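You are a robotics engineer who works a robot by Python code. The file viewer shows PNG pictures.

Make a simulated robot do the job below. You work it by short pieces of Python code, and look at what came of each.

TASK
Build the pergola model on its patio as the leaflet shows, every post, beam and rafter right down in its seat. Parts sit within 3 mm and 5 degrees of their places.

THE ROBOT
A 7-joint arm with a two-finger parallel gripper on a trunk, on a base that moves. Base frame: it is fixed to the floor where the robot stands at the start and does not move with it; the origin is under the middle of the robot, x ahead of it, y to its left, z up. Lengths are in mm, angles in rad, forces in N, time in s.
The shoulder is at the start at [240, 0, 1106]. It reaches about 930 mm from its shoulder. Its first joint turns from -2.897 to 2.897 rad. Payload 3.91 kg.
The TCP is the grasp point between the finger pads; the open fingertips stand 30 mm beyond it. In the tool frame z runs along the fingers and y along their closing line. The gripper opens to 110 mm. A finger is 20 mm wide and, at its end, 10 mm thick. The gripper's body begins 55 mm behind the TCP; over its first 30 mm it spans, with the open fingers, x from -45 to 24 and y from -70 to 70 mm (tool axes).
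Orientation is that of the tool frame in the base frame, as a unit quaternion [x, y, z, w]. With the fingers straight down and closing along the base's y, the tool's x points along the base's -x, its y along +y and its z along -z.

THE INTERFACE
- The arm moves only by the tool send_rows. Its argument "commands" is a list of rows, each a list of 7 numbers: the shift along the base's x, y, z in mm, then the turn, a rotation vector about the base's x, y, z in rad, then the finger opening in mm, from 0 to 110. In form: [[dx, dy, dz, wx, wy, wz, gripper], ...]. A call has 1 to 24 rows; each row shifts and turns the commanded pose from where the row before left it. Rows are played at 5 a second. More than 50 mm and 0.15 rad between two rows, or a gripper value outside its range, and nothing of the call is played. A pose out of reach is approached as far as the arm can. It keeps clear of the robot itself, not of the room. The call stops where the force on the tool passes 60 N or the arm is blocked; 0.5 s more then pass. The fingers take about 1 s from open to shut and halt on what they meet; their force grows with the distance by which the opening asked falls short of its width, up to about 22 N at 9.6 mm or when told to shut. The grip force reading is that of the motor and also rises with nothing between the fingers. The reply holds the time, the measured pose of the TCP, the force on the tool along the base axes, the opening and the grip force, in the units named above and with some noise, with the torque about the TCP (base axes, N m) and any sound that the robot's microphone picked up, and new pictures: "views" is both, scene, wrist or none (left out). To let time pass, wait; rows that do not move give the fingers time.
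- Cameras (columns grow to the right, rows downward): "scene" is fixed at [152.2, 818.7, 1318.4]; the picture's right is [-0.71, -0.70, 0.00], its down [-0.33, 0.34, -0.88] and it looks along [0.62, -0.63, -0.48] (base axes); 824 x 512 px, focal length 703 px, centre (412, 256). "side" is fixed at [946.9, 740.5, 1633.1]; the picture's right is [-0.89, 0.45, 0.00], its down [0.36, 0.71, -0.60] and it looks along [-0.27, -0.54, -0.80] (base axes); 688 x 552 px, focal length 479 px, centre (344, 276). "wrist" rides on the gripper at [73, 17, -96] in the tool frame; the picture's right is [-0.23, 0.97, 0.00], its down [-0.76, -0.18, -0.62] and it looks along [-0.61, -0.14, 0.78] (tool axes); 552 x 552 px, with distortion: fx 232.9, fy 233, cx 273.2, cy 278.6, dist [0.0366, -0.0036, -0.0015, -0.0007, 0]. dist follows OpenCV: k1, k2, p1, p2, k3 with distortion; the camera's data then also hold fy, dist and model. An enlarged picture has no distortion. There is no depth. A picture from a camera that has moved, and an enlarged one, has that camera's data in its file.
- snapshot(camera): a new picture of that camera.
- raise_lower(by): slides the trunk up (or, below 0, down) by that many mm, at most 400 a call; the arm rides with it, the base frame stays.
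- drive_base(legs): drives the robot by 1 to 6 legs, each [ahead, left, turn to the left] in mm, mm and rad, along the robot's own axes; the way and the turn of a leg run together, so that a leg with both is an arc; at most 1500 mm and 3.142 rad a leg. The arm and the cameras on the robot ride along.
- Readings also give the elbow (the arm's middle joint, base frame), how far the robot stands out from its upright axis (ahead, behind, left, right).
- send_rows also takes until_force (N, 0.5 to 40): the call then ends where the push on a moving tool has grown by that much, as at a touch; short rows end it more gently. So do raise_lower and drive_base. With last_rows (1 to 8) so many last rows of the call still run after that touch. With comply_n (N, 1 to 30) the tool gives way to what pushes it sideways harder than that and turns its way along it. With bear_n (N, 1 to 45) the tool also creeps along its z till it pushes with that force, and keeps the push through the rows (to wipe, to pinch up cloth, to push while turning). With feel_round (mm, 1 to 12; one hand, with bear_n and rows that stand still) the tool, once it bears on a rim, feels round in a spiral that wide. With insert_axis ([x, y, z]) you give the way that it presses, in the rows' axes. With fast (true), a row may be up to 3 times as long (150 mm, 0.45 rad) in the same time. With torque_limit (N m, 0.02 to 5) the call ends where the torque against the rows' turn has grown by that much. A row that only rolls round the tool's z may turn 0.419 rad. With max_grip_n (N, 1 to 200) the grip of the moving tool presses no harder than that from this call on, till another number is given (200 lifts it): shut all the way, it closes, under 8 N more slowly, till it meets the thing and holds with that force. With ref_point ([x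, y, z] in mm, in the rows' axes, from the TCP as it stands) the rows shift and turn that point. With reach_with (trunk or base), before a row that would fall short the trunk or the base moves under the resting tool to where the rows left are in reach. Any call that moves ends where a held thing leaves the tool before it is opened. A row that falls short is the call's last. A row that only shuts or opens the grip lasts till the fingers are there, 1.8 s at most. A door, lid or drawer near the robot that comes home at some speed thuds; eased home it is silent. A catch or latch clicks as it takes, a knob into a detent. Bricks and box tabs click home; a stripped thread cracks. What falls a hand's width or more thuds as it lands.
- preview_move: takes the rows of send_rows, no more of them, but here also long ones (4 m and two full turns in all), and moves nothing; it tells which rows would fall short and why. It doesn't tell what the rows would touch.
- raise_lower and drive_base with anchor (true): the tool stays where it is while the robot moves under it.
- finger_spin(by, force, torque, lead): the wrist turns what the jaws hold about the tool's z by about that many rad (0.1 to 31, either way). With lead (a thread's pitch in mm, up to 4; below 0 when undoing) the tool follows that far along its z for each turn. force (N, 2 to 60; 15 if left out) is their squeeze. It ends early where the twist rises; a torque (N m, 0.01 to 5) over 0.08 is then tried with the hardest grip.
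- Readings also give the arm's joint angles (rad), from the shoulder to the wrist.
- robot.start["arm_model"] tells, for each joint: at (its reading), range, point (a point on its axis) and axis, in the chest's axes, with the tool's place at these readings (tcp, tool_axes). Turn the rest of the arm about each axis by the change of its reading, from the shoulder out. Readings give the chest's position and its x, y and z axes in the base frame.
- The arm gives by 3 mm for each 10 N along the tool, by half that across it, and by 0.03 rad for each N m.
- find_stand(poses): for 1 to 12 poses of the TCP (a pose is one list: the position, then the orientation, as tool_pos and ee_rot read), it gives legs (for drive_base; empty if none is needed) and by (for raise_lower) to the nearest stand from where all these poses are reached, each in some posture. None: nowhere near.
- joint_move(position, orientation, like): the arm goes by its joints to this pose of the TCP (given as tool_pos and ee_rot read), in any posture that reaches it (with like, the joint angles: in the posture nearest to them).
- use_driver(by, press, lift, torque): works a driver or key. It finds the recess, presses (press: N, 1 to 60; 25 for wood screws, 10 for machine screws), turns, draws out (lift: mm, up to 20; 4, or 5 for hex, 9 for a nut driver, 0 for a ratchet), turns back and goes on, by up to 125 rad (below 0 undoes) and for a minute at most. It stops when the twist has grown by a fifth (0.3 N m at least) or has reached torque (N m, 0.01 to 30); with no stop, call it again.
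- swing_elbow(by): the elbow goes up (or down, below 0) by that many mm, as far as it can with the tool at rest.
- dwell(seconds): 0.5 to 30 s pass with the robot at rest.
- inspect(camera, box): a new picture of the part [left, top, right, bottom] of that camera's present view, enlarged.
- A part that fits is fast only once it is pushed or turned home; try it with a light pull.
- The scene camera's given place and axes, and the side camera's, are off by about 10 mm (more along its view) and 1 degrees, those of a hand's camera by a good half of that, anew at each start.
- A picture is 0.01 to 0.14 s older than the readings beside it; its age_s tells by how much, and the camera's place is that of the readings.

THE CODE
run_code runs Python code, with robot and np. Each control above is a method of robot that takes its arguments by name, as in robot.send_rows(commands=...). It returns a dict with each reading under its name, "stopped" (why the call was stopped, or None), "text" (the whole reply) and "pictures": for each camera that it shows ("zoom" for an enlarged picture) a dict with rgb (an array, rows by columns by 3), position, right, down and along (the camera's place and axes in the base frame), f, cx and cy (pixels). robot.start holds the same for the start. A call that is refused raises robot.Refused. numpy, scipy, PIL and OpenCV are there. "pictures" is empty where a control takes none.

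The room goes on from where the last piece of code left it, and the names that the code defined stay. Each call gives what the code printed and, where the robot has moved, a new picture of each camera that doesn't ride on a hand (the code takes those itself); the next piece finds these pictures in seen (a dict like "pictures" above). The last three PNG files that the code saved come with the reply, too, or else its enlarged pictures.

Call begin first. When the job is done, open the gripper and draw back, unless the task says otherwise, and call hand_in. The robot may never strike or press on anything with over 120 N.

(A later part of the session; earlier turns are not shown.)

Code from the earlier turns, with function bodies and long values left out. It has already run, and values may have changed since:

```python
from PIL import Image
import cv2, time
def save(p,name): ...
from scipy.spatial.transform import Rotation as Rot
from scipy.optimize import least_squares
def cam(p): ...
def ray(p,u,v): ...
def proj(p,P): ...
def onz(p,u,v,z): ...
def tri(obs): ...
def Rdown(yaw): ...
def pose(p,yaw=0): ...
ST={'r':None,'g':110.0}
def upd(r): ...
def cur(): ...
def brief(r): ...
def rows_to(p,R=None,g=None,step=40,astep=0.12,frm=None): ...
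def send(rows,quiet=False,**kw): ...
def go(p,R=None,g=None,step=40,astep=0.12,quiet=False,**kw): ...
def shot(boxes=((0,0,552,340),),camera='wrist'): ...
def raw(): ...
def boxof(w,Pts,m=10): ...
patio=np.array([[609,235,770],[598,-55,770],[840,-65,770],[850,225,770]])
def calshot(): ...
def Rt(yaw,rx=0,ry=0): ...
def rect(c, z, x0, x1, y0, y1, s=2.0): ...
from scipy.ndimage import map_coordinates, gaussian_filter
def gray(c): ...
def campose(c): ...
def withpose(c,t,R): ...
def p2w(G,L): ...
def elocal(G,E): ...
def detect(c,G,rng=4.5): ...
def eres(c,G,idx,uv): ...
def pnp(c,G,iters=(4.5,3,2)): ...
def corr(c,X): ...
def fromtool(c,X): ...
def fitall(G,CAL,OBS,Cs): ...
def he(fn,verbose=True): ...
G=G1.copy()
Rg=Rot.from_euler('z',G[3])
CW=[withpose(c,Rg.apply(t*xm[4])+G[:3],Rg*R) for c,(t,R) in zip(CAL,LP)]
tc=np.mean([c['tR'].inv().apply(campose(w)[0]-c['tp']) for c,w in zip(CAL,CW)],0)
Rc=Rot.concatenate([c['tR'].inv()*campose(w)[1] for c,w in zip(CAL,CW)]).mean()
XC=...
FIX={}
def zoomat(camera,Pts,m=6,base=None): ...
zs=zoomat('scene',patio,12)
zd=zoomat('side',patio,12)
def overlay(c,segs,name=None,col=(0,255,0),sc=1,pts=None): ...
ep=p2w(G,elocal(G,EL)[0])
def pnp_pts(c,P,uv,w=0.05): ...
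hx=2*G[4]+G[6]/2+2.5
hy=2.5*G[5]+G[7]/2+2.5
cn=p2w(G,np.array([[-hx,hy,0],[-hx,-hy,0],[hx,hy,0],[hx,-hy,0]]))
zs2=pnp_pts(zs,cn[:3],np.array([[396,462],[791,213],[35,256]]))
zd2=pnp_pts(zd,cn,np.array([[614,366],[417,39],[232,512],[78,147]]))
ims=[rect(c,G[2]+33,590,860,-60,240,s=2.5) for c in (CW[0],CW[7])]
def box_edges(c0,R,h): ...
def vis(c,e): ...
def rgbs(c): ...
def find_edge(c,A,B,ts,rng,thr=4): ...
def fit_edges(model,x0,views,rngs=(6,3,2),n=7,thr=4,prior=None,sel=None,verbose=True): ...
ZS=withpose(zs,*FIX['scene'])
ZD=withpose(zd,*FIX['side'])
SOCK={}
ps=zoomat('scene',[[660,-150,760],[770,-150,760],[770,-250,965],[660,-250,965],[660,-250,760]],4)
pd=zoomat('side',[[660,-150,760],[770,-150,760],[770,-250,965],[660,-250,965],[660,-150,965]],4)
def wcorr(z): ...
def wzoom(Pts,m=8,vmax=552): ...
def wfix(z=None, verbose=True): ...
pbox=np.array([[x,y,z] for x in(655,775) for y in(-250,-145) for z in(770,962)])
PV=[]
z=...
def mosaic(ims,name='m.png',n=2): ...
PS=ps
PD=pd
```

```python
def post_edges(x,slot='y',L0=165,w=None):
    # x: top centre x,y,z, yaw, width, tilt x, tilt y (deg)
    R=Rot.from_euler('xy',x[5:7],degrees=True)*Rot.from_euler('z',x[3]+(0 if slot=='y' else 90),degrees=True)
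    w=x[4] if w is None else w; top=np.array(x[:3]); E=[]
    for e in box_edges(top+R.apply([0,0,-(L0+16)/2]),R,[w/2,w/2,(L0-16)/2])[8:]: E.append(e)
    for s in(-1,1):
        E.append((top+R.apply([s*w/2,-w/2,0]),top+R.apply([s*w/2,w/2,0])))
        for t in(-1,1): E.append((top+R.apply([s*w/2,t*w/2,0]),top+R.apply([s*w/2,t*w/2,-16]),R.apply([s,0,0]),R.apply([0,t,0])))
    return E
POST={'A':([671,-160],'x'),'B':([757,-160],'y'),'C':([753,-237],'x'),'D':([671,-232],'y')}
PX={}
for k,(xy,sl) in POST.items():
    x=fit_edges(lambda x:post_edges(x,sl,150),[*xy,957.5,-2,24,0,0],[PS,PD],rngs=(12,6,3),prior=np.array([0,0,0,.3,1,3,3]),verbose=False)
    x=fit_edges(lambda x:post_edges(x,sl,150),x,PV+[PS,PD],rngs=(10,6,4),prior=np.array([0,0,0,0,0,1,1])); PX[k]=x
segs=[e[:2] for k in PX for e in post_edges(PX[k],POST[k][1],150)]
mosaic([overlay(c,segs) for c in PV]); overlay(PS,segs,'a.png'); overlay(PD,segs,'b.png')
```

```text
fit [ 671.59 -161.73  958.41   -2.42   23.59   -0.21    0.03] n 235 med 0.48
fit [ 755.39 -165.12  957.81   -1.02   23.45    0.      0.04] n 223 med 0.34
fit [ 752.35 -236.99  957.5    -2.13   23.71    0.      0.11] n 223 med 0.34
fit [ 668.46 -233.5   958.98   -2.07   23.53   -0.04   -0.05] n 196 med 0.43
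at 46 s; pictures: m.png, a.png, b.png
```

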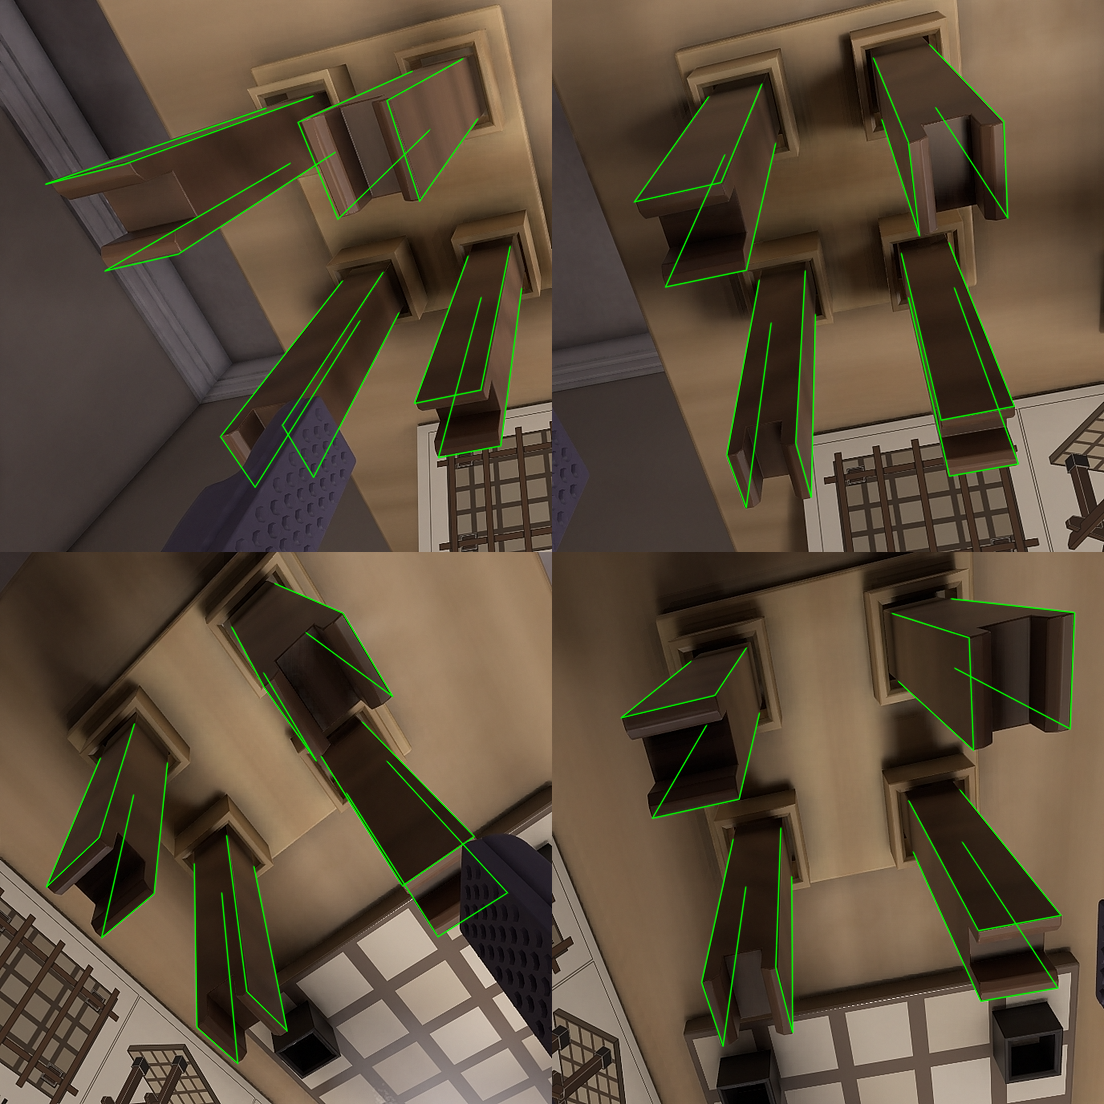

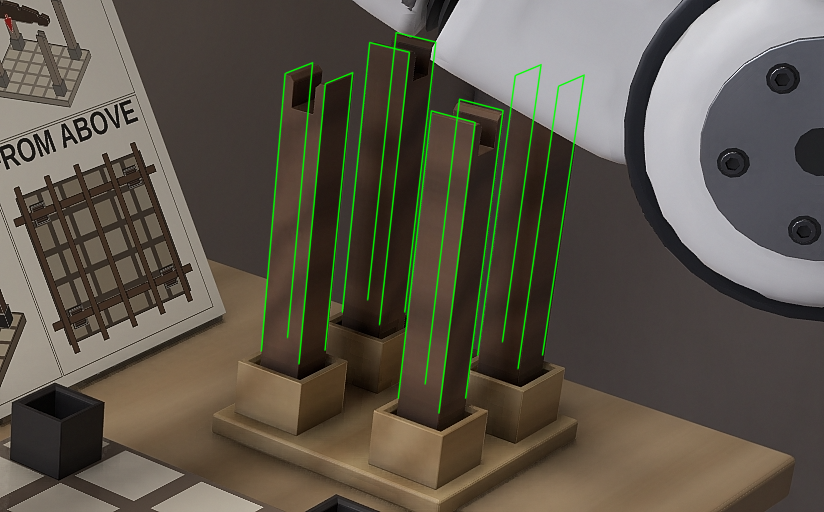

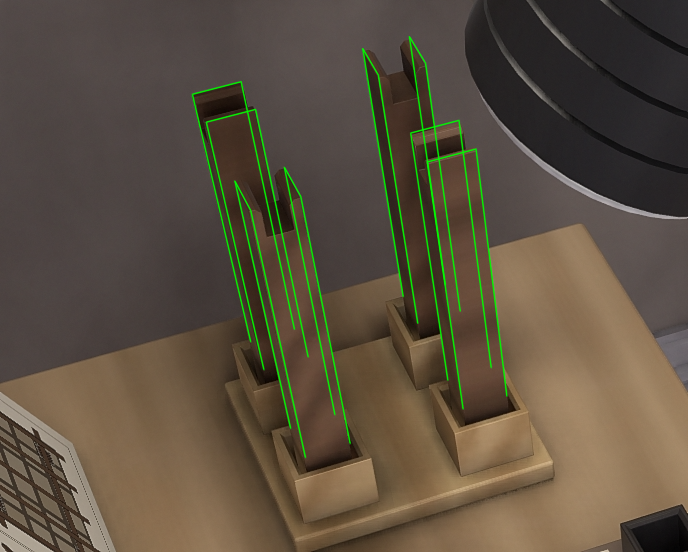

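```python
bbox=np.array([[x,y,z] for x in(605,970) for y in(285,570) for z in(760,815)])
BS=zoomat('scene',bbox,0); BD=zoomat('side',bbox,0)
save(BS,'a.png'); save(BD,'b.png')
BV=[]
r=go((730,0,1080),Rt(90))
for p,R in [((760,170,950),Rt(90)),((780,330,980),Rt(90)),((780,470,980),Rt(90)),((730,420,980),Rt(0)),((740,310,980),Rt(0))]:
    rows=rows_to(p,R); t=robot.preview_move(commands=rows[:24])['text']
    if 'every row' not in t: print('skip',p,t); continue
    r=send(rows); print('   ',r['joint angles'],r['elbow']); upd(robot.dwell(seconds=0.5)); BV.append(wzoom(bbox,5,350))
mosaic(BV,n=3)
```

```text
t 47.6 pos [ 729.     0.2 1079.9] rpy [ 0.   -0.16 90.  ] F [ 0.7 -0.3  0.5] T [ 0.05 -0.02 -0.03] gap 110.1 gf 0.1 stop None
t 49.4 pos [760.4 166.6 948. ] rpy [ 0.08 -0.08 89.92] F [ 0.   0.  -0.2] T [ 0.01  0.01 -0.04] gap 110.1 gf 0.1 stop None
    [-1.166, 1.658, 1.482, 2.241, 1.447, 1.588, 0.492] [559.5, 467.2, 1143.7]
t 51.5 pos [778.4 333.6 981.1] rpy [ 0.08  0.08 89.84] F [0.  0.  0.3] T [ 0.05 -0.02 -0.01] gap 110.1 gf 0.1 stop None
    [-1.456, 1.656, 1.408, 2.032, 1.419, 1.676, 0.981] [463.4, 502.9, 1141.7]
t 53.3 pos [779.7 469.6 981.6] rpy [-0.    0.32 89.84] F [ 0.7 -0.1  0.2] T [0.02 0.   0.01] gap 110.1 gf 0.0 stop None
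    [-1.567, 1.644, 1.428, 1.766, 1.466, 1.695, 1.361] [422.6, 511.9, 1138.1]
t 57.0 pos [729.8 421.  980.1] rpy [-0.11 -0.   -0.34] F [-0.3  0.   0. ] T [0.01 0.02 0.  ] gap 110.1 gf 0.1 stop None
    [-1.672, 1.634, 1.393, 2.016, 1.435, 1.703, 2.791] [385.7, 513.2, 1131.9]
t 58.5 pos [740.3 311.2 980.2] rpy [0.   0.   0.23] F [0.7 0.3 0.1] T [-0.02  0.03 -0.01] gap 110.1 gf 0.1 stop None
    [-1.517, 1.663, 1.384, 2.18, 1.388, 1.669, 2.457] [442.3, 507.7, 1143.4]
at 59 s; pictures: scene, side, a.png, b.png, m.png
```

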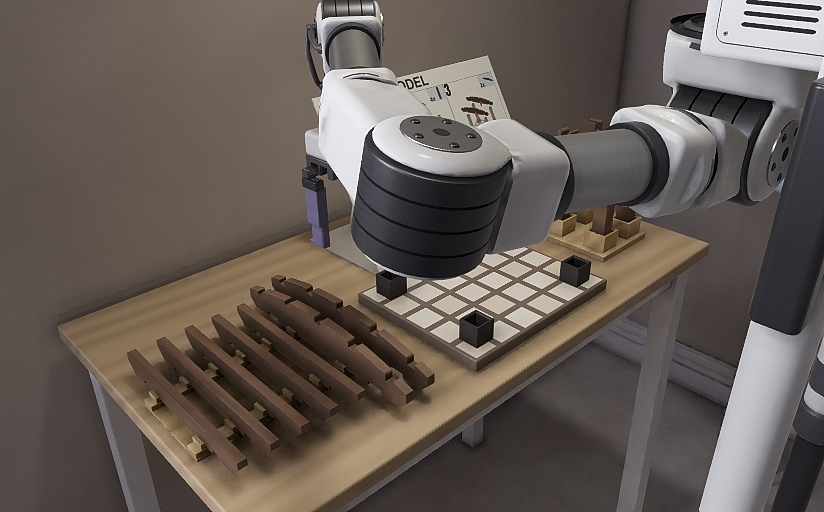

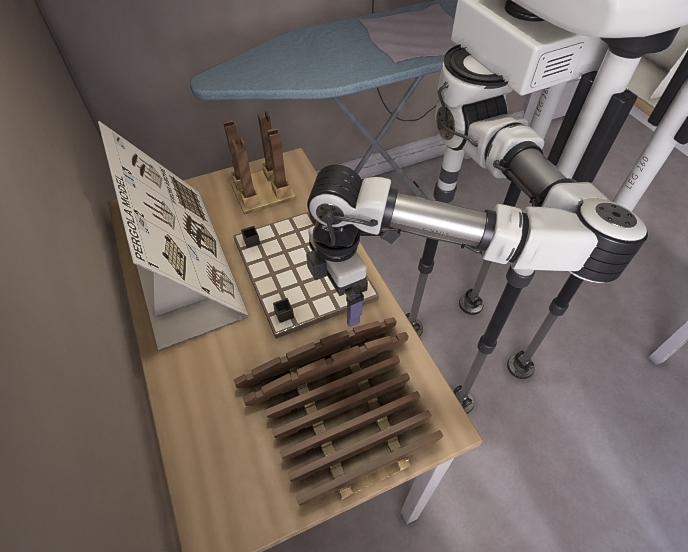

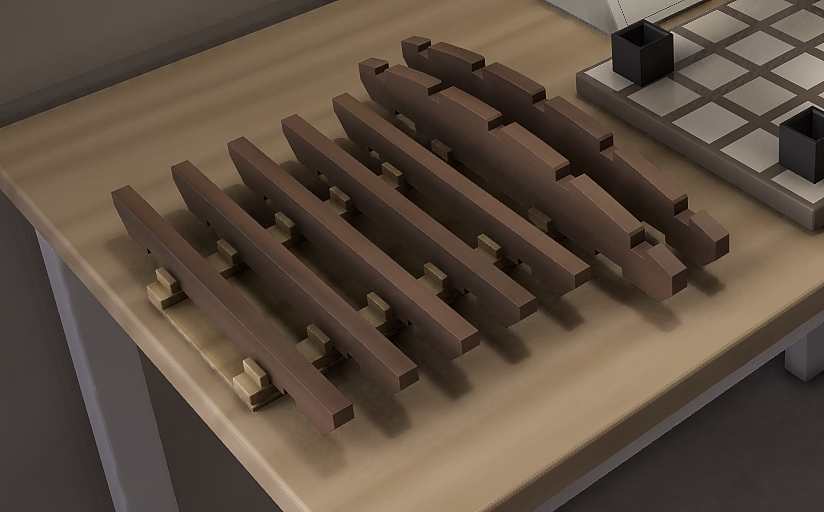

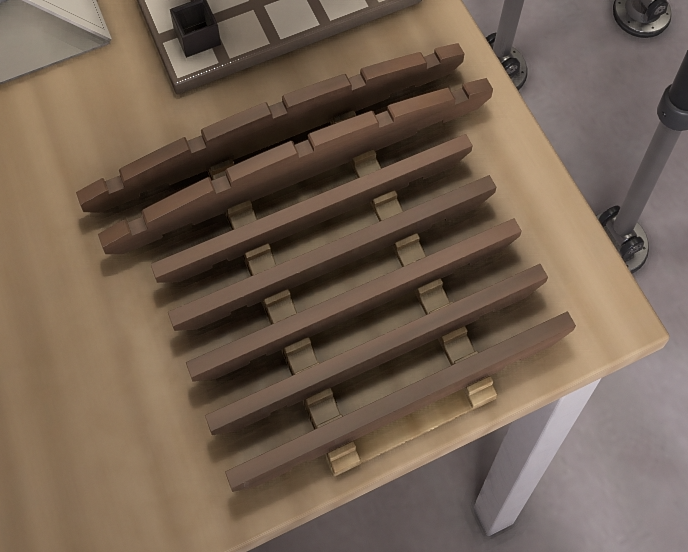

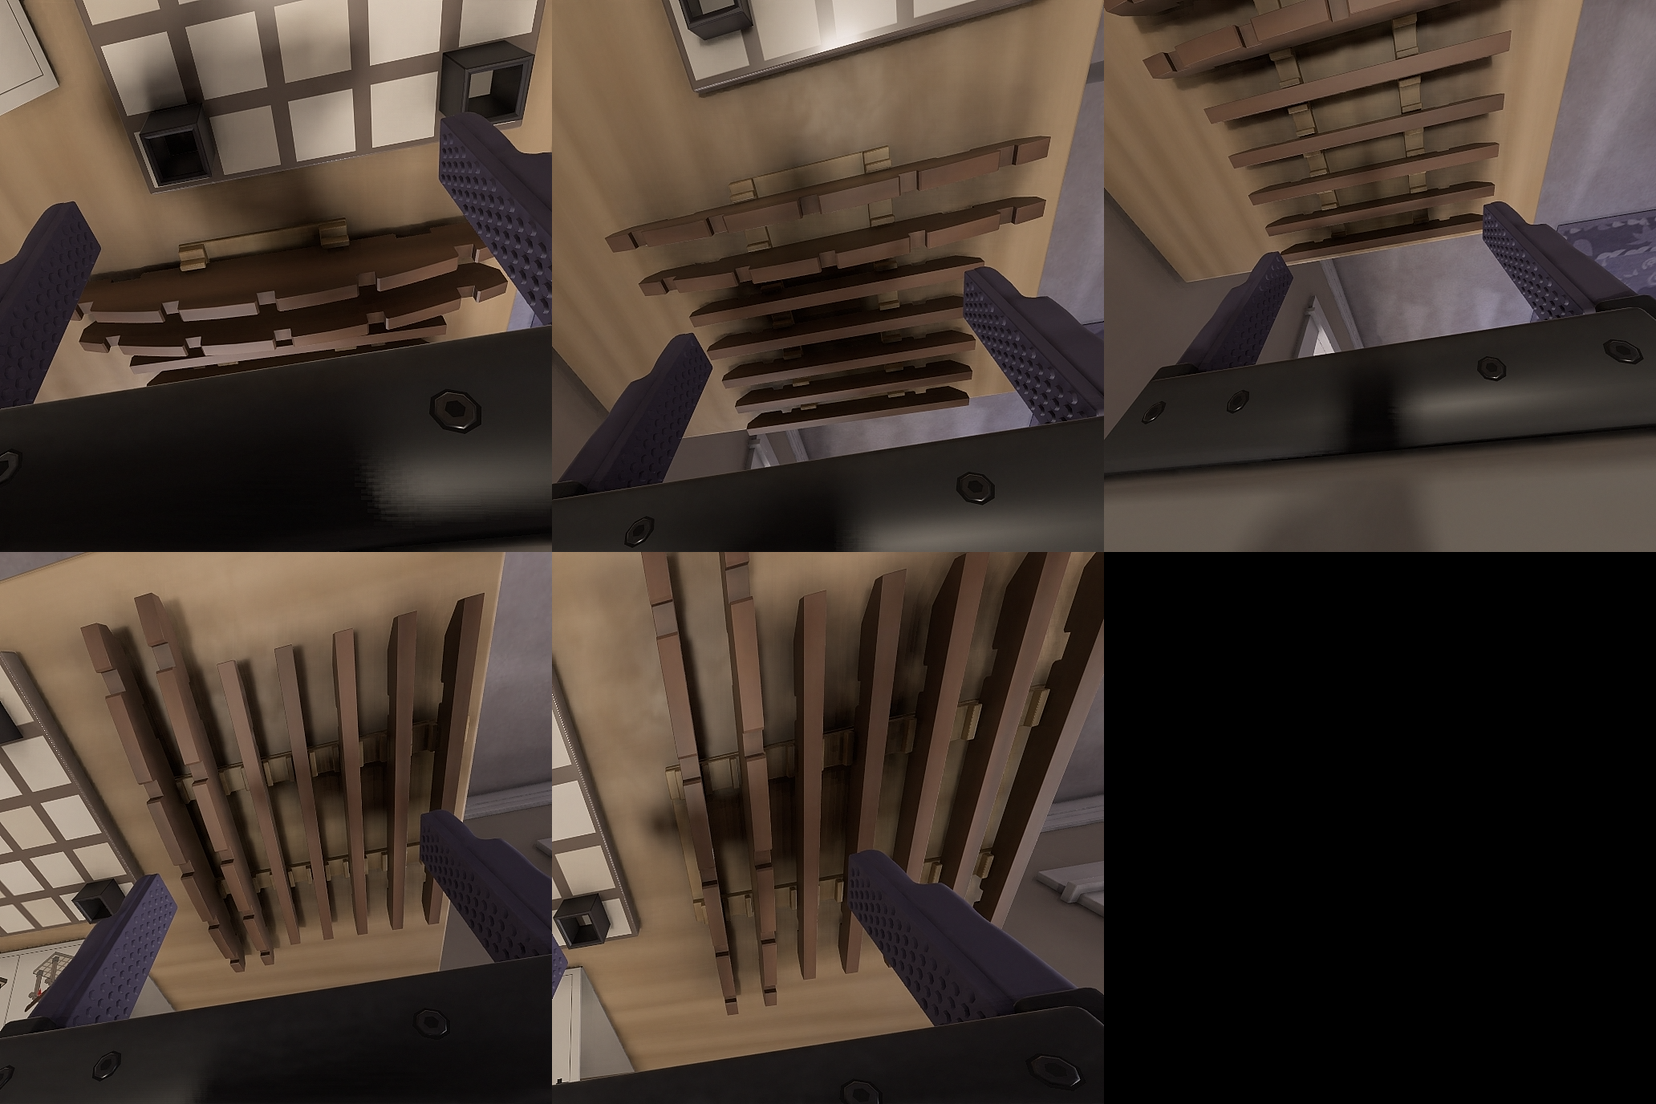

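```python
def raft_top(x):
    R=Rot.from_euler('z',x[3],degrees=True); c=np.array(x[:3]); L,w=x[4]/2,x[5]/2
    P=[c+R.apply([a*L,b*w,0]) for a,b in((-1,-1),(1,-1),(1,1),(-1,1))]
    return [(P[i],P[(i+1)%4]) for i in range(4)]
ends=[(((581,269),(468,139)),((341,96),(155,268))),(((528,299),(491,180)),((290,118),(170,318))),(((470,333),(517,224)),((237,140),(189,368))),(((408,369),(544,268)),((180,163),(207,421))),(((343,409),(571,317)),((121,188),(229,478)))]
RX=[]
for n,f_ in ends:
    a,ea=tri([(BS,*n[0]),(BD,*n[1])]); b,eb=tri([(BS,*f_[0]),(BD,*f_[1])]); print(a,b,ea[0].round(2),eb[0].round(2))
    x=np.r_[(a+b)/2,np.degrees(np.arctan2(b[1]-a[1],b[0]-a[0])),np.linalg.norm(b-a),12]
    RX.append(fit_edges(raft_top,x,[BS,BD]+BV[1:],rngs=(3,2),n=11))
def rectv(c,o,ex,ez,u0,u1,v0,v1,s=4):
    U,V=np.meshgrid(np.arange(u0,u1,1/s),np.arange(v1,v0,-1/s))
    P=np.array(o)+U.reshape(-1,1)*np.array(ex)+V.reshape(-1,1)*np.array(ez)
    uv=proj(c,P).astype(np.float32)
    return cv2.remap(np.asarray(c['rgb']).astype(np.uint8),uv[:,0].reshape(U.shape),uv[:,1].reshape(U.shape),cv2.INTER_CUBIC)
def bright(im,g=0.6): return (255*(np.asarray(im)/255.)**g).astype(np.uint8)
x=RX[4]; R=Rot.from_euler('z',x[3],degrees=True); o=x[:3]+R.apply([0,x[5]/2,0])
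zz=zoomat('scene',[o+R.apply([a,0,b]) for a in(-140,140) for b in(0,-35)],2)
ims=[rectv(c,o,R.apply([1,0,0]),[0,0,1],-180,180,-45,15) for c in(zz,BD)]
o=x[:3]+R.apply([0,-x[5]/2,0]); ims+=[rectv(c,o,R.apply([1,0,0]),[0,0,1],-180,180,-45,15) for c in(BV[4],)]
mosaic([bright(i) for i in ims],n=1)
segs=[e for x in RX for e in raft_top(x)]
mosaic([overlay(c,segs) for c in [BS,BD,BV[2],BV[3]]],'a.png')
```

```text
[653.44 399.1  798.1 ] [920.51 386.96 797.57] 0.26 0.41
fit [787.82 393.12 797.21  -2.49 271.13  11.9 ] n 250 med 0.4
[655.37 438.21 798.15] [924.19 426.61 795.93] 0.14 0.04
fit [789.68 433.22 797.23  -2.46 271.11  11.87] n 247 med 0.4
[656.57 478.92 798.29] [925.25 466.77 796.78] 0.3 0.01
fit [791.21 473.4  797.3   -2.48 270.99  12.02] n 235 med 0.28
[657.52 518.99 799.01] [927.72 506.68 797.25] 0.38 0.36
fit [792.96 513.52 797.31  -2.45 270.9   11.88] n 233 med 0.35
[659.39 558.88 797.25] [928.5  547.37 797.89] 0.23 0.04
fit [794.74 553.43 797.42  -2.43 270.82  11.45] n 216 med 0.23
at 59 s; pictures: m.png, a.png
```

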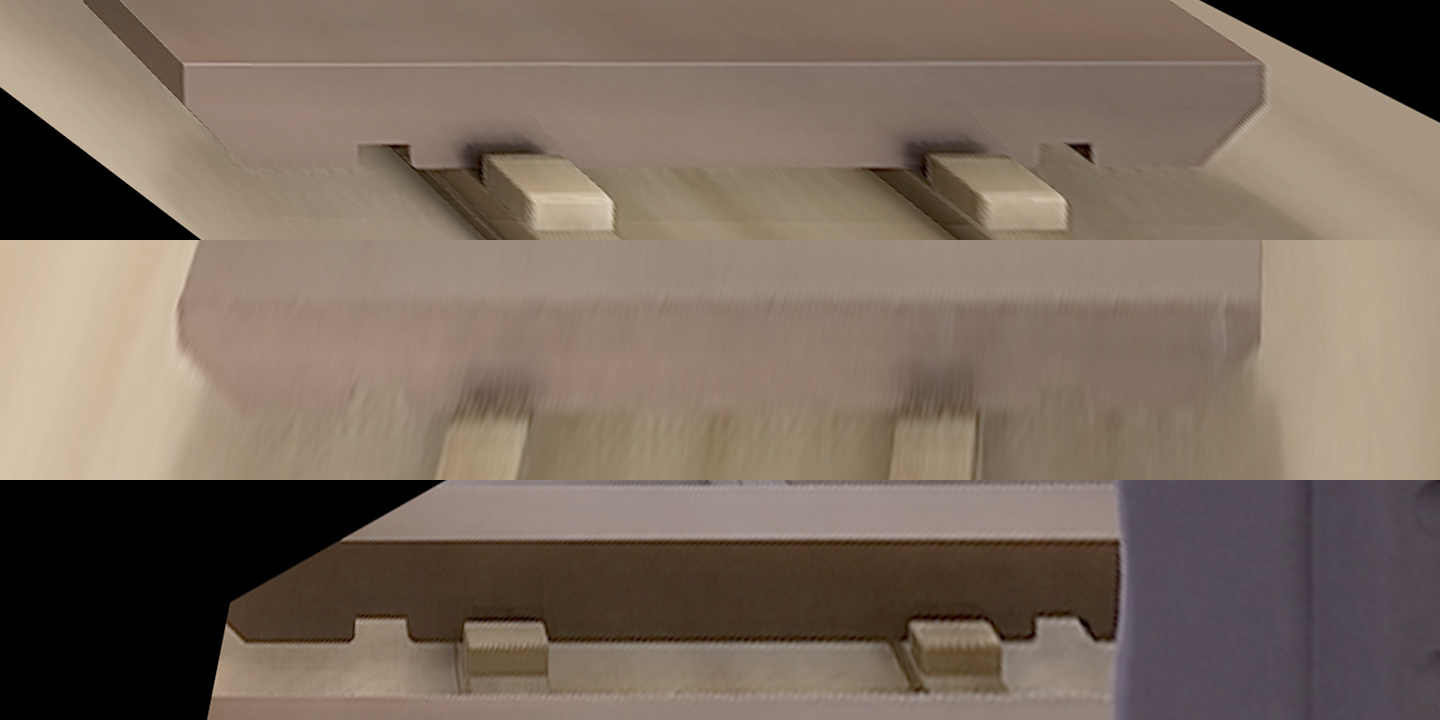

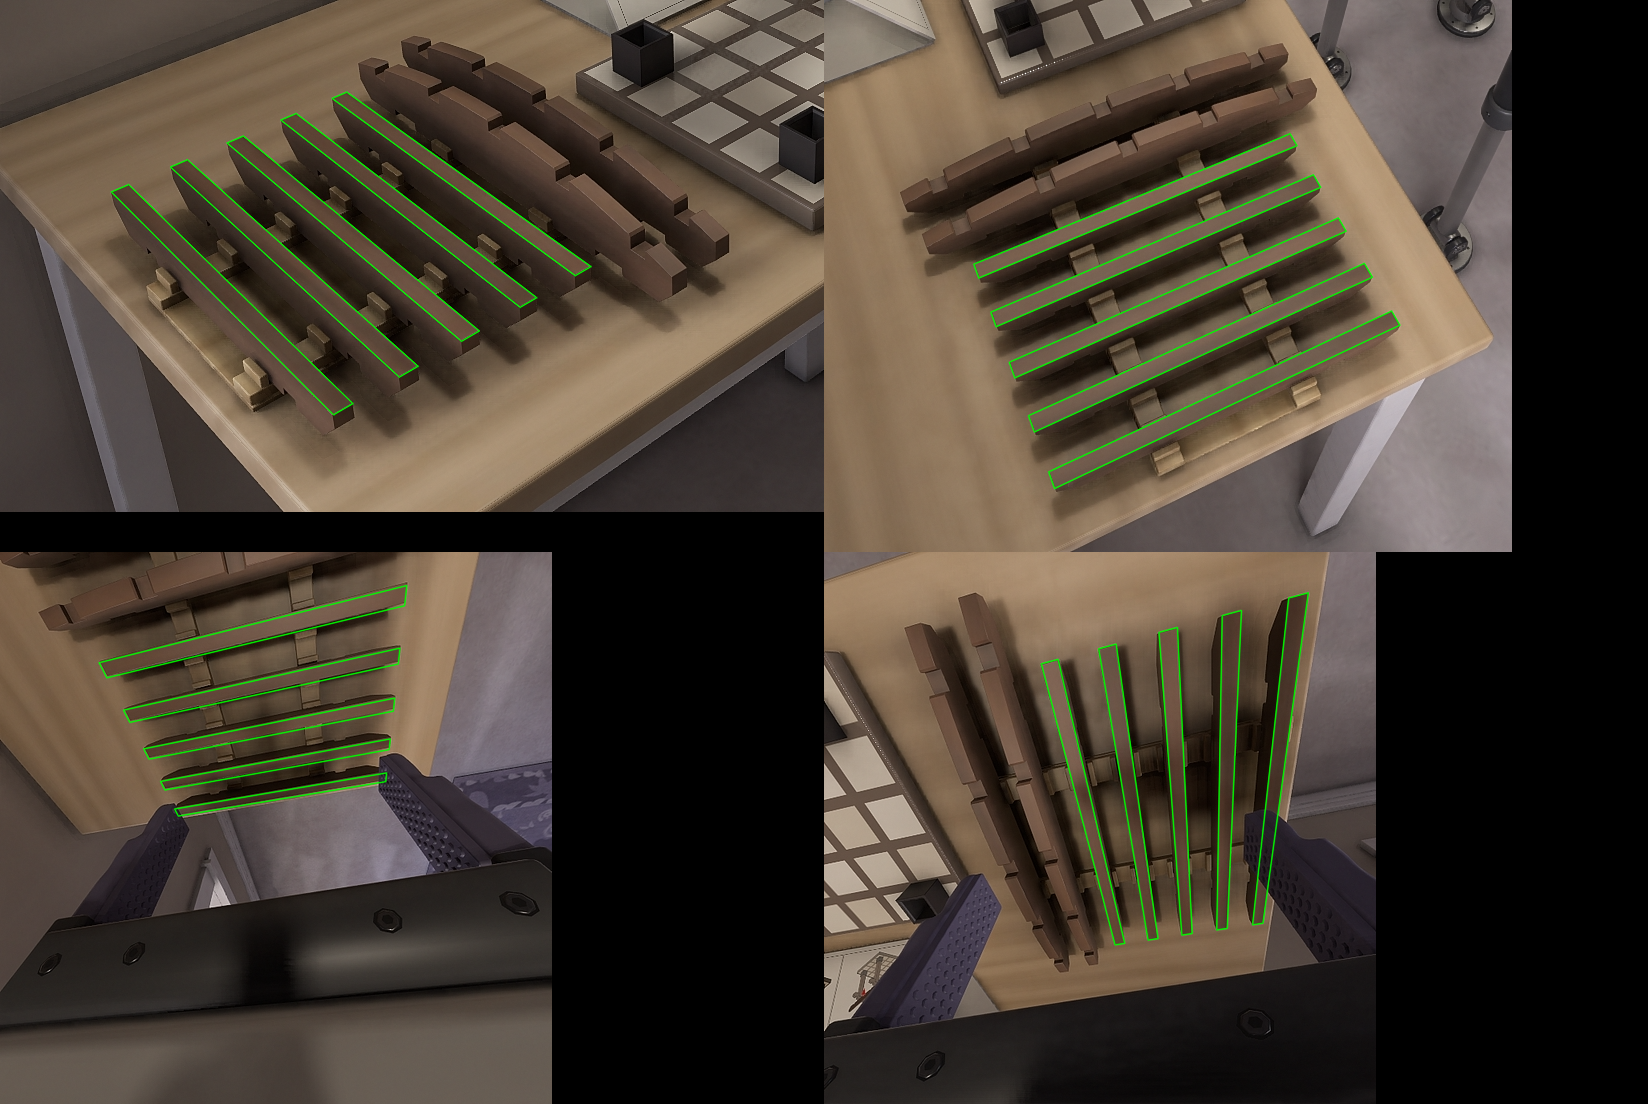

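```python
r=go((770,200,1000),Rt(90)); r=go((770,220,940),Rt(90,0,-15)); print(r['elbow'],r['joint angles']); upd(robot.dwell(seconds=0.5))
Rr=Rot.from_euler('z',-2.46,degrees=True); c1=np.array([784.35,312.9,797.3])
t,R_,*_=wfix()
bz=[withpose(wzoom([c1+Rr.apply([a,-6,b]) for a in aa for b in(-28,25)],3),t,R_) for aa in((-175,0),(-90,90),(0,175))]
o=c1+Rr.apply([0,-6,0]); ex=Rr.apply([1,0,0])
ims=[rectv(c,o,ex,[0,0,1],-180,180,-35,30) for c in bz]
o=c1+Rr.apply([0,46.1,0]); zz=zoomat('scene',[o+Rr.apply([a,0,b]) for a in(-175,175) for b in(25,-28)],2)
ims.append(rectv(zz,o,ex,[0,0,1],-180,180,-35,30))
mosaic([bright(i) for i in ims],n=1)
```

```text
t 62.2 pos [769.1 196.1 999.8] rpy [ 0.24 -0.08 90.16] F [0.2 0.3 0.8] T [0.01 0.   0.01] gap 110.1 gf 0.1 stop None
t 63.4 pos [771.  222.5 939.8] rpy [ -0.38 -15.02  89.81] F [-0.2 -0.1  0.7] T [-0.03  0.01  0.01] gap 110.1 gf 0.1 stop None
[561.0, 455.3, 1211.8] [-1.152, 1.878, 1.63, 2.215, 1.494, 1.564, 0.531]
wfix n 51 e 0.023 true tcp [771.52 222.03 940.35] rpy [ -0.34 -15.1   89.72] minus read [ 0.42 -0.17  0.45]
at 64 s; pictures: scene, side, m.png
```

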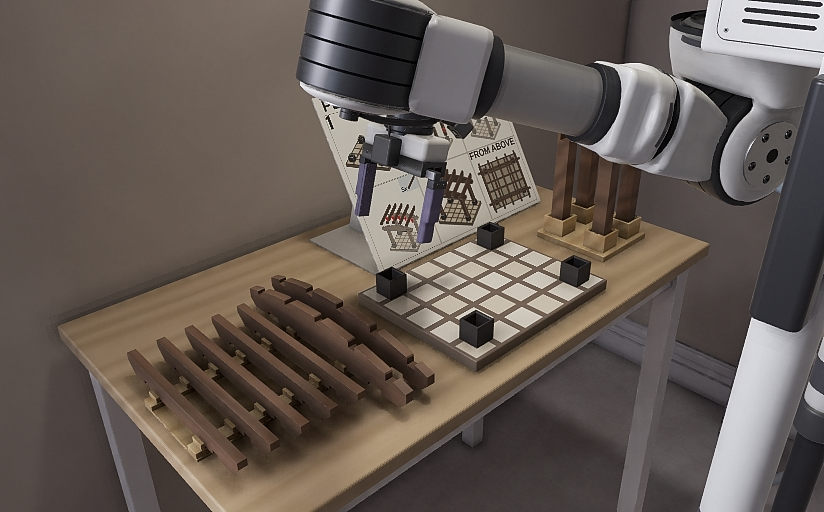

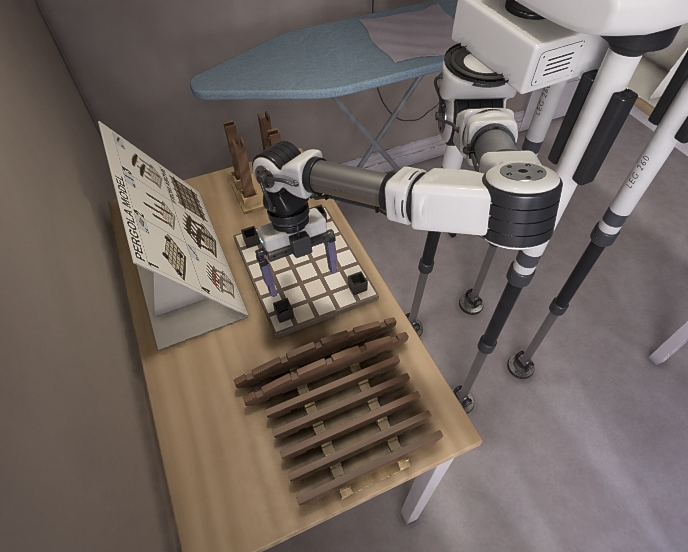

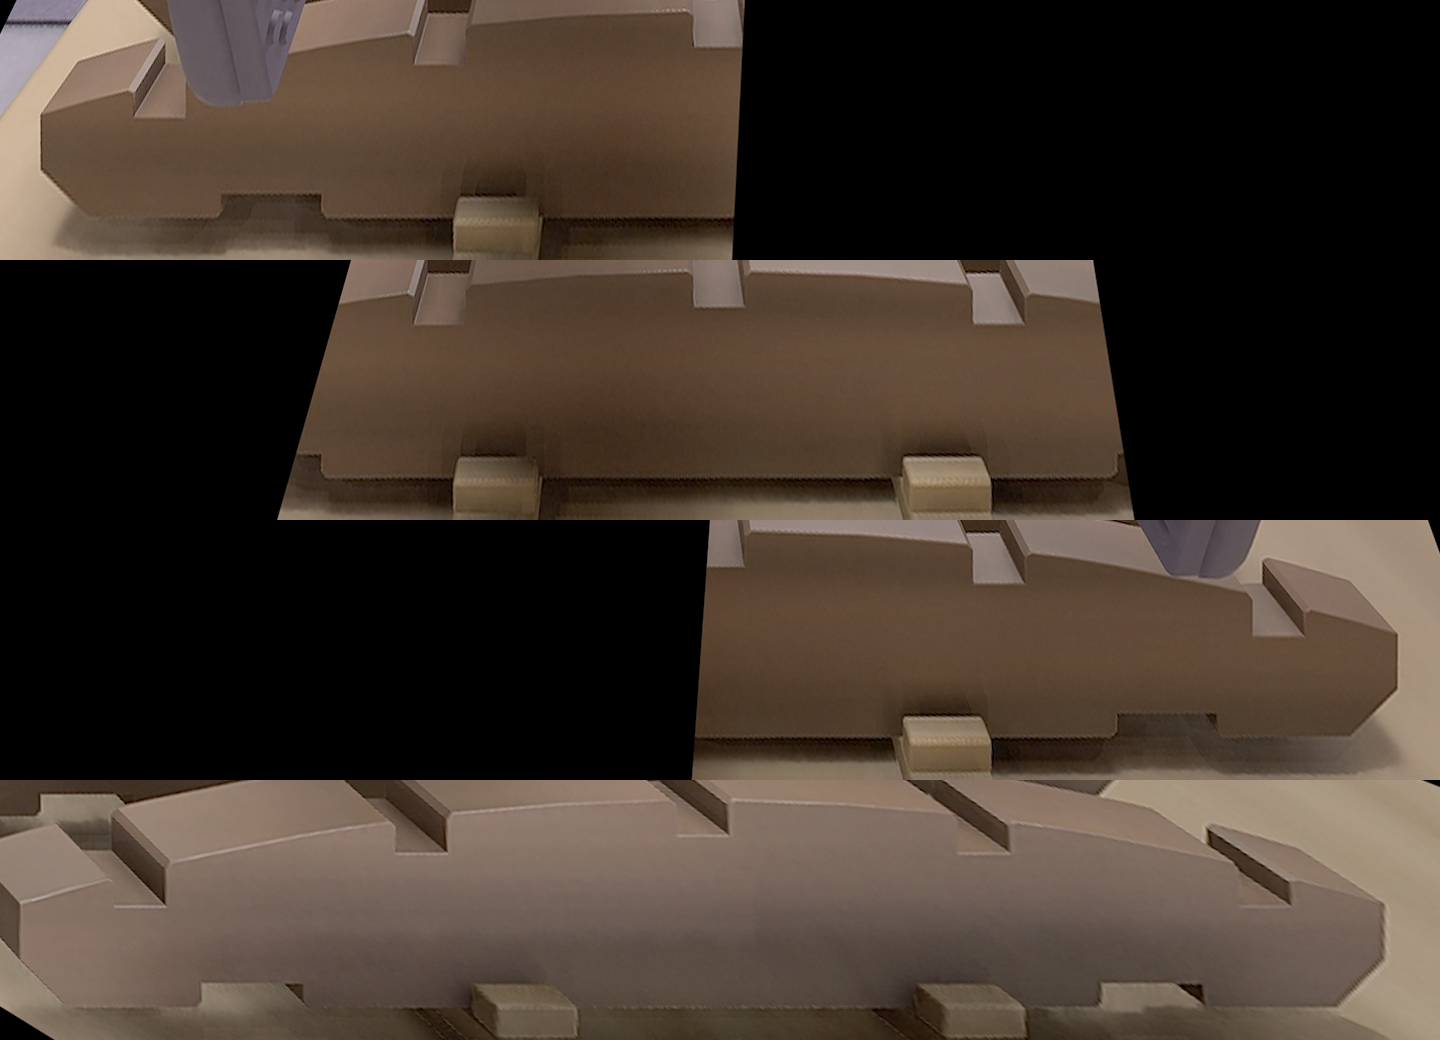

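```python
YAW=np.degrees(G[3])
r=go((750,120,1030),Rt(60)); r=go((755.4,-165.1,1020),Rt(-1.5),g=44)
t,R_,tp,tR,_=wfix()
for d in [(0,0,0),(0.5,0,0),(0,0.5,0),(-1,0,0),(0,-1,0),(0,0,-1),(0,0,0)]:
    r=send([[*d,0,0,0,44]]); t,R_,tp2,tR,_=wfix(verbose=False); print(d,'moved',tp2-tp,'true',tp2); tp=tp2
save(raw(),'w.png')
```

```text
t 65.2 pos [ 750.2  118.4 1029.6] rpy [ 0.31  0.08 59.75] F [-0.3  0.3 -0.5] T [ 0.    0.02 -0.05] gap 110.1 gf 0.0 stop None
t 67.5 pos [ 757.5 -164.9 1018.3] rpy [ 0.34  0.   -1.26] F [-0.7 -0.7 -0.5] T [ 0.01  0.   -0.03] gap 43.7 gf 0.1 stop None
wfix n 145 e 0.023 true tcp [ 756.75 -165.72 1017.7 ] rpy [ 0.31  0.09 -1.29] minus read [-0.75 -0.82 -0.6 ]
t 67.7 pos [ 757.5 -164.6 1018.2] rpy [ 0.23  0.   -1.26] F [0.2 0.1 0.2] T [-0.02 -0.01 -0.02] gap 43.7 gf 0.0 stop None
(0, 0, 0) moved [0.21 0.82 0.5 ] true [ 756.96 -164.91 1018.19]
t 68.0 pos [ 757.5 -164.4 1018.4] rpy [ 0.23  0.   -1.15] F [ 0.   0.  -0.4] T [ 0.02 -0.01 -0.04] gap 43.7 gf 0.1 stop None
(0.5, 0, 0) moved [-0.01 -0.05  0.03] true [ 756.95 -164.95 1018.22]
t 68.3 pos [ 757.8 -164.3 1017.2] rpy [ 0.23  0.   -1.15] F [ 0.3  0.  -0.1] T [ 0.   -0.01  0.  ] gap 43.7 gf 0.1 stop None
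(0, 0.5, 0) moved [0.   0.18 0.04] true [ 756.95 -164.77 1018.26]
t 69.0 pos [ 755.3 -164.1 1018.3] rpy [ 0.23 -0.11 -1.26] F [-0.1 -0.4  0.5] T [-0.03  0.    0.03] gap 43.7 gf 0.0 stop None
(-1, 0, 0) moved [-2.35 -0.04  0.63] true [ 754.6  -164.81 1018.89]
t 69.5 pos [ 755.3 -165.7 1019.3] rpy [ 0.23  0.   -1.15] F [-0.1 -0.3 -0.1] T [-0.02  0.02  0.02] gap 43.7 gf 0.1 stop None
(0, -1, 0) moved [ 0.15 -0.2   0.27] true [ 754.75 -165.02 1019.15]
t 70.0 pos [ 755.1 -166.5 1017.8] rpy [ 0.23  0.   -1.15] F [-0.7 -0.5 -0.6] T [ 0.01  0.03 -0.01] gap 43.7 gf 0.0 stop None
(0, 0, -1) moved [-0.6  -0.54 -0.31] true [ 754.15 -165.56 1018.84]
t 70.3 pos [ 755.1 -166.5 1017.8] rpy [ 0.23  0.   -1.15] F [-0.2  0.8 -0.3] T [ 0.02 -0.01 -0.01] gap 43.7 gf 0.0 stop None
(0, 0, 0) moved [-0.09  0.02 -0.72] true [ 754.06 -165.54 1018.12]
at 70 s; pictures: scene, side, w.png
```

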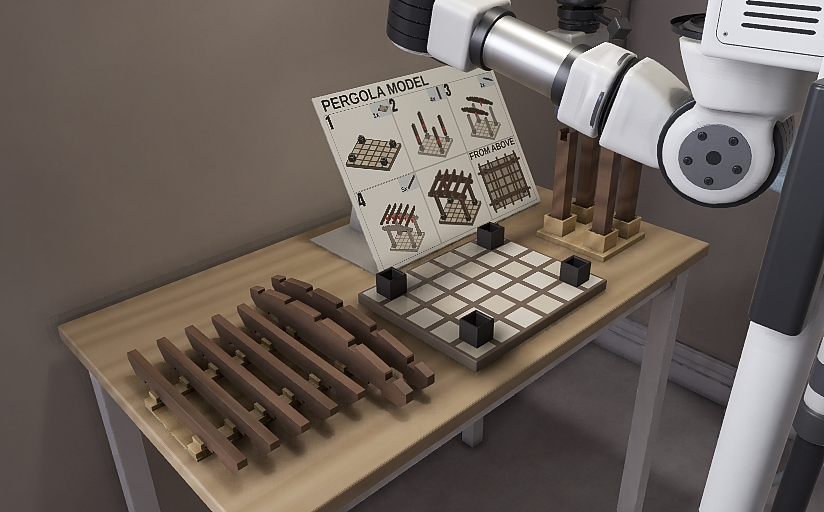

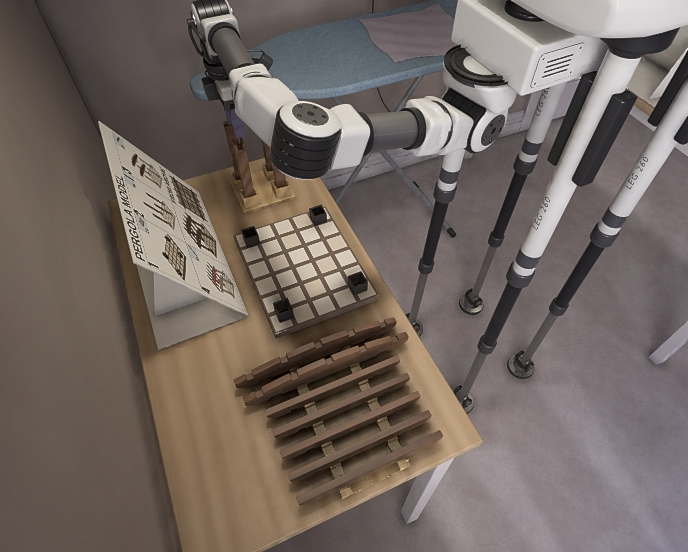

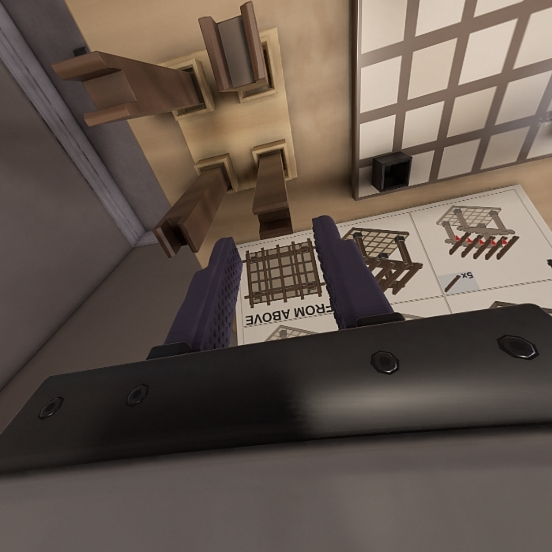

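```python
R0=Rot.from_quat([0,1,0,0])
def rpy(R): return (R*R0.inv()).as_euler('xyz',degrees=True)
TR={}
def truepose(settle=True):
    if settle: upd(robot.dwell(seconds=0.5))
    try:
        q=wzoom(patio+[0,0,10],5,350); gray(q); c2,idx,uv,e=pnp(q,G,(3.5,2.5))
        ok=len(idx)>=40 and e<0.15 and np.linalg.norm(campose(c2)[0]-campose(q)[0])<4
    except Exception as ex: ok=False; idx=[]; e=9
    if not ok: c2=wcorr(raw())
    t,R=campose(c2); tR=R*Rc.inv(); tp=t-tR.apply(tc)
    TR.update(t=t,R=R,tp=tp,tR=tR,ok=ok,n=len(idx),e=e,c=c2); return tp,tR
def servo(p,R,tol=0.5,atol=0.2,n=4,gain=0.8,zw=0.3,verbose=True):
    p=np.array(p,float)
    for i in range(n+1):
        tp,tR=truepose(); d=p-tp; w=(R*tR.inv()).as_rotvec()
        if (np.linalg.norm(d*[1,1,zw])<tol and np.degrees(np.linalg.norm(w))<atol) or i==n: break
        k=1 if np.linalg.norm(d)>3 else gain
        r=send(rows_to(tp+k*d,Rot.from_rotvec(k*w)*tR,frm=(tp,tR)),quiet=True)
        if r['stopped']: break
    if verbose: print('servo it',i,'err',-d,'rot',-np.degrees(w),'fix',TR['ok'],TR['n'])
    return tp,tR
def rel(d,w=(0,0,0),g=None,step=40,**kw):
    p,R=cur(); return go(p+np.array(d,float),Rot.from_rotvec(w)*R,g,step,**kw)
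def wview(Pts,m=6):
    return withpose(wzoom(Pts,m),TR['t'],TR['R'])
x=PX['B']
servo((x[0],x[1],995),Rt(-1.6))
rel((0,0,-65),step=15,until_force=6)
tp,tR=servo((x[0],x[1],930),Rt(-1.6))
v=wview([[x[0]+a,x[1]+b,z] for a in(-20,20) for b in(-35,35) for z in(790,960)])
overlay(v,[e[:2] for e in post_edges(x,'y',150)],'a.png',sc=1.5)
z=zoomat('side',[[x[0]+a,x[1]+b,z] for a in(-40,40) for b in(-35,35) for z in(880,990)]); save(z,'b.png')
```

```text
servo it 3 err [0.04 0.12 0.7 ] rot [ 0.11 -0.03 -0.04] fix True 128
t 76.8 pos [ 755.4 -163.2  930. ] rpy [ 0.11  0.   -1.49] F [-0.7 -0.4 -0.2] T [ 0.   -0.01  0.02] gap 43.7 gf 0.2 stop None
servo it 4 err [-0.17  0.38 -0.34] rot [-0.01 -0.1  -0.05] fix True 78
at 81 s; pictures: scene, side, a.png, b.png
```

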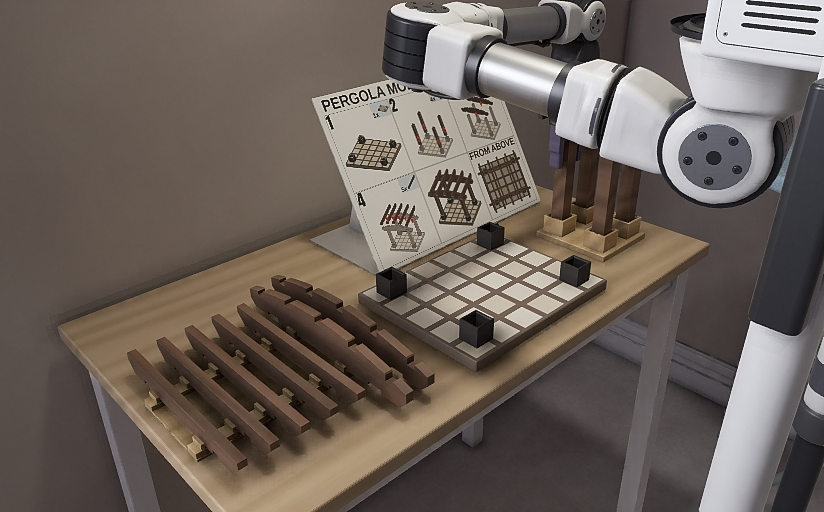

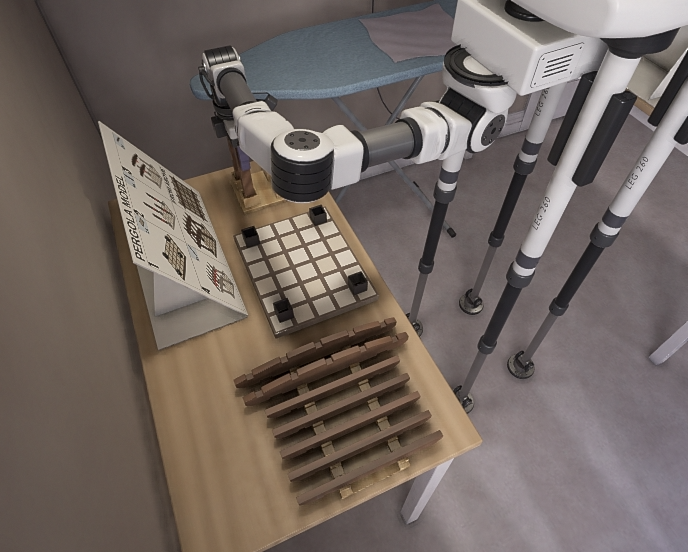

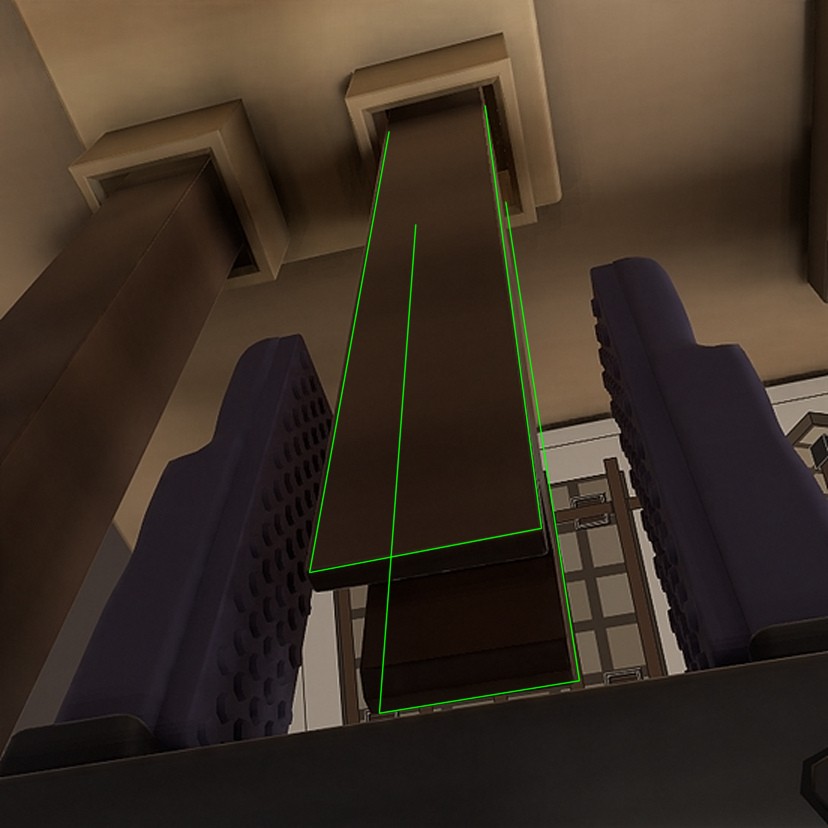

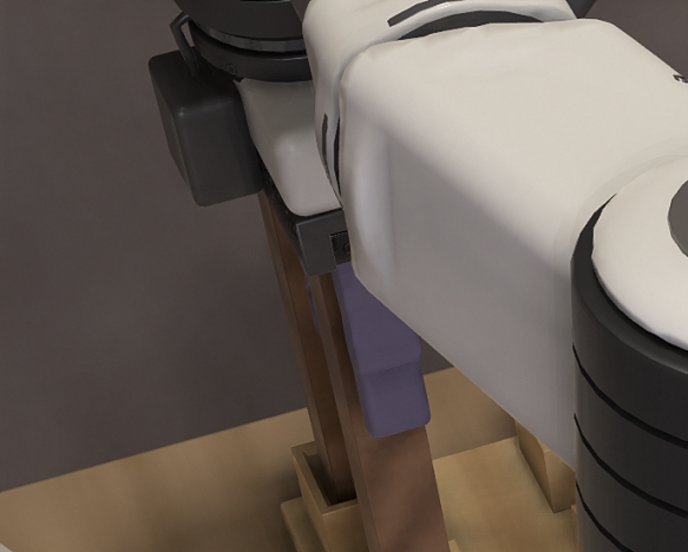

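```python
def grip(g): 
    return send([[0,0,0,0,0,0,g]]*3)
grip(26); r=grip(0); tp0,tR0=truepose(); print(tp0,rpy(tR0),ST['r']['mean force'])
r=rel((0,0,70),step=10,until_force=8)
tp,tR=truepose(); print(tp,rpy(tR),ST['r']['mean force'],ST['r']['finger_gap'])
pb=[tp+[a,b,z] for a in(-20,20) for b in(-25,25) for z in(-165,30)]
v=wview(pb); zs_=zoomat('scene',pb); zd_=zoomat('side',pb)
xh=np.r_[tp+[0,0,27.5],-1.6,24,0,0]
segs=[e[:2] for e in post_edges(xh,'y',186)]
mosaic([overlay(c,segs) for c in(v,zs_,zd_)],n=3)
```

```text
t 82.1 pos [ 755.  -164.6  927.9] rpy [ 0.23 -0.11 -1.49] F [ 0.1 -0.9 -0.2] T [ 0.02 -0.02 -0.01] gap 25.3 gf 0.1 stop None
t 83.3 pos [ 755.  -164.6  928. ] rpy [ 0.23 -0.11 -1.49] F [ 0.1 -0.1 -0.1] T [ 0.02  0.02 -0.01] gap 23.6 gf 21.6 stop None
[ 755.2  -164.77  929.67] [-0.02 -0.11 -1.66] [0.56, 0.24, 0.42]
t 87.0 pos [ 755.1 -165.4  999. ] rpy [ 0.23 -0.23 -1.49] F [-1.4 -0.1 -1.7] T [ 0.01 -0.02  0.02] gap 23.6 gf 22.3 stop None
[ 755.41 -165.33  998.38] [ 0.12 -0.03 -1.65] [0.2, 0.0, -0.4] 23.6
at 88 s; pictures: scene, side
```

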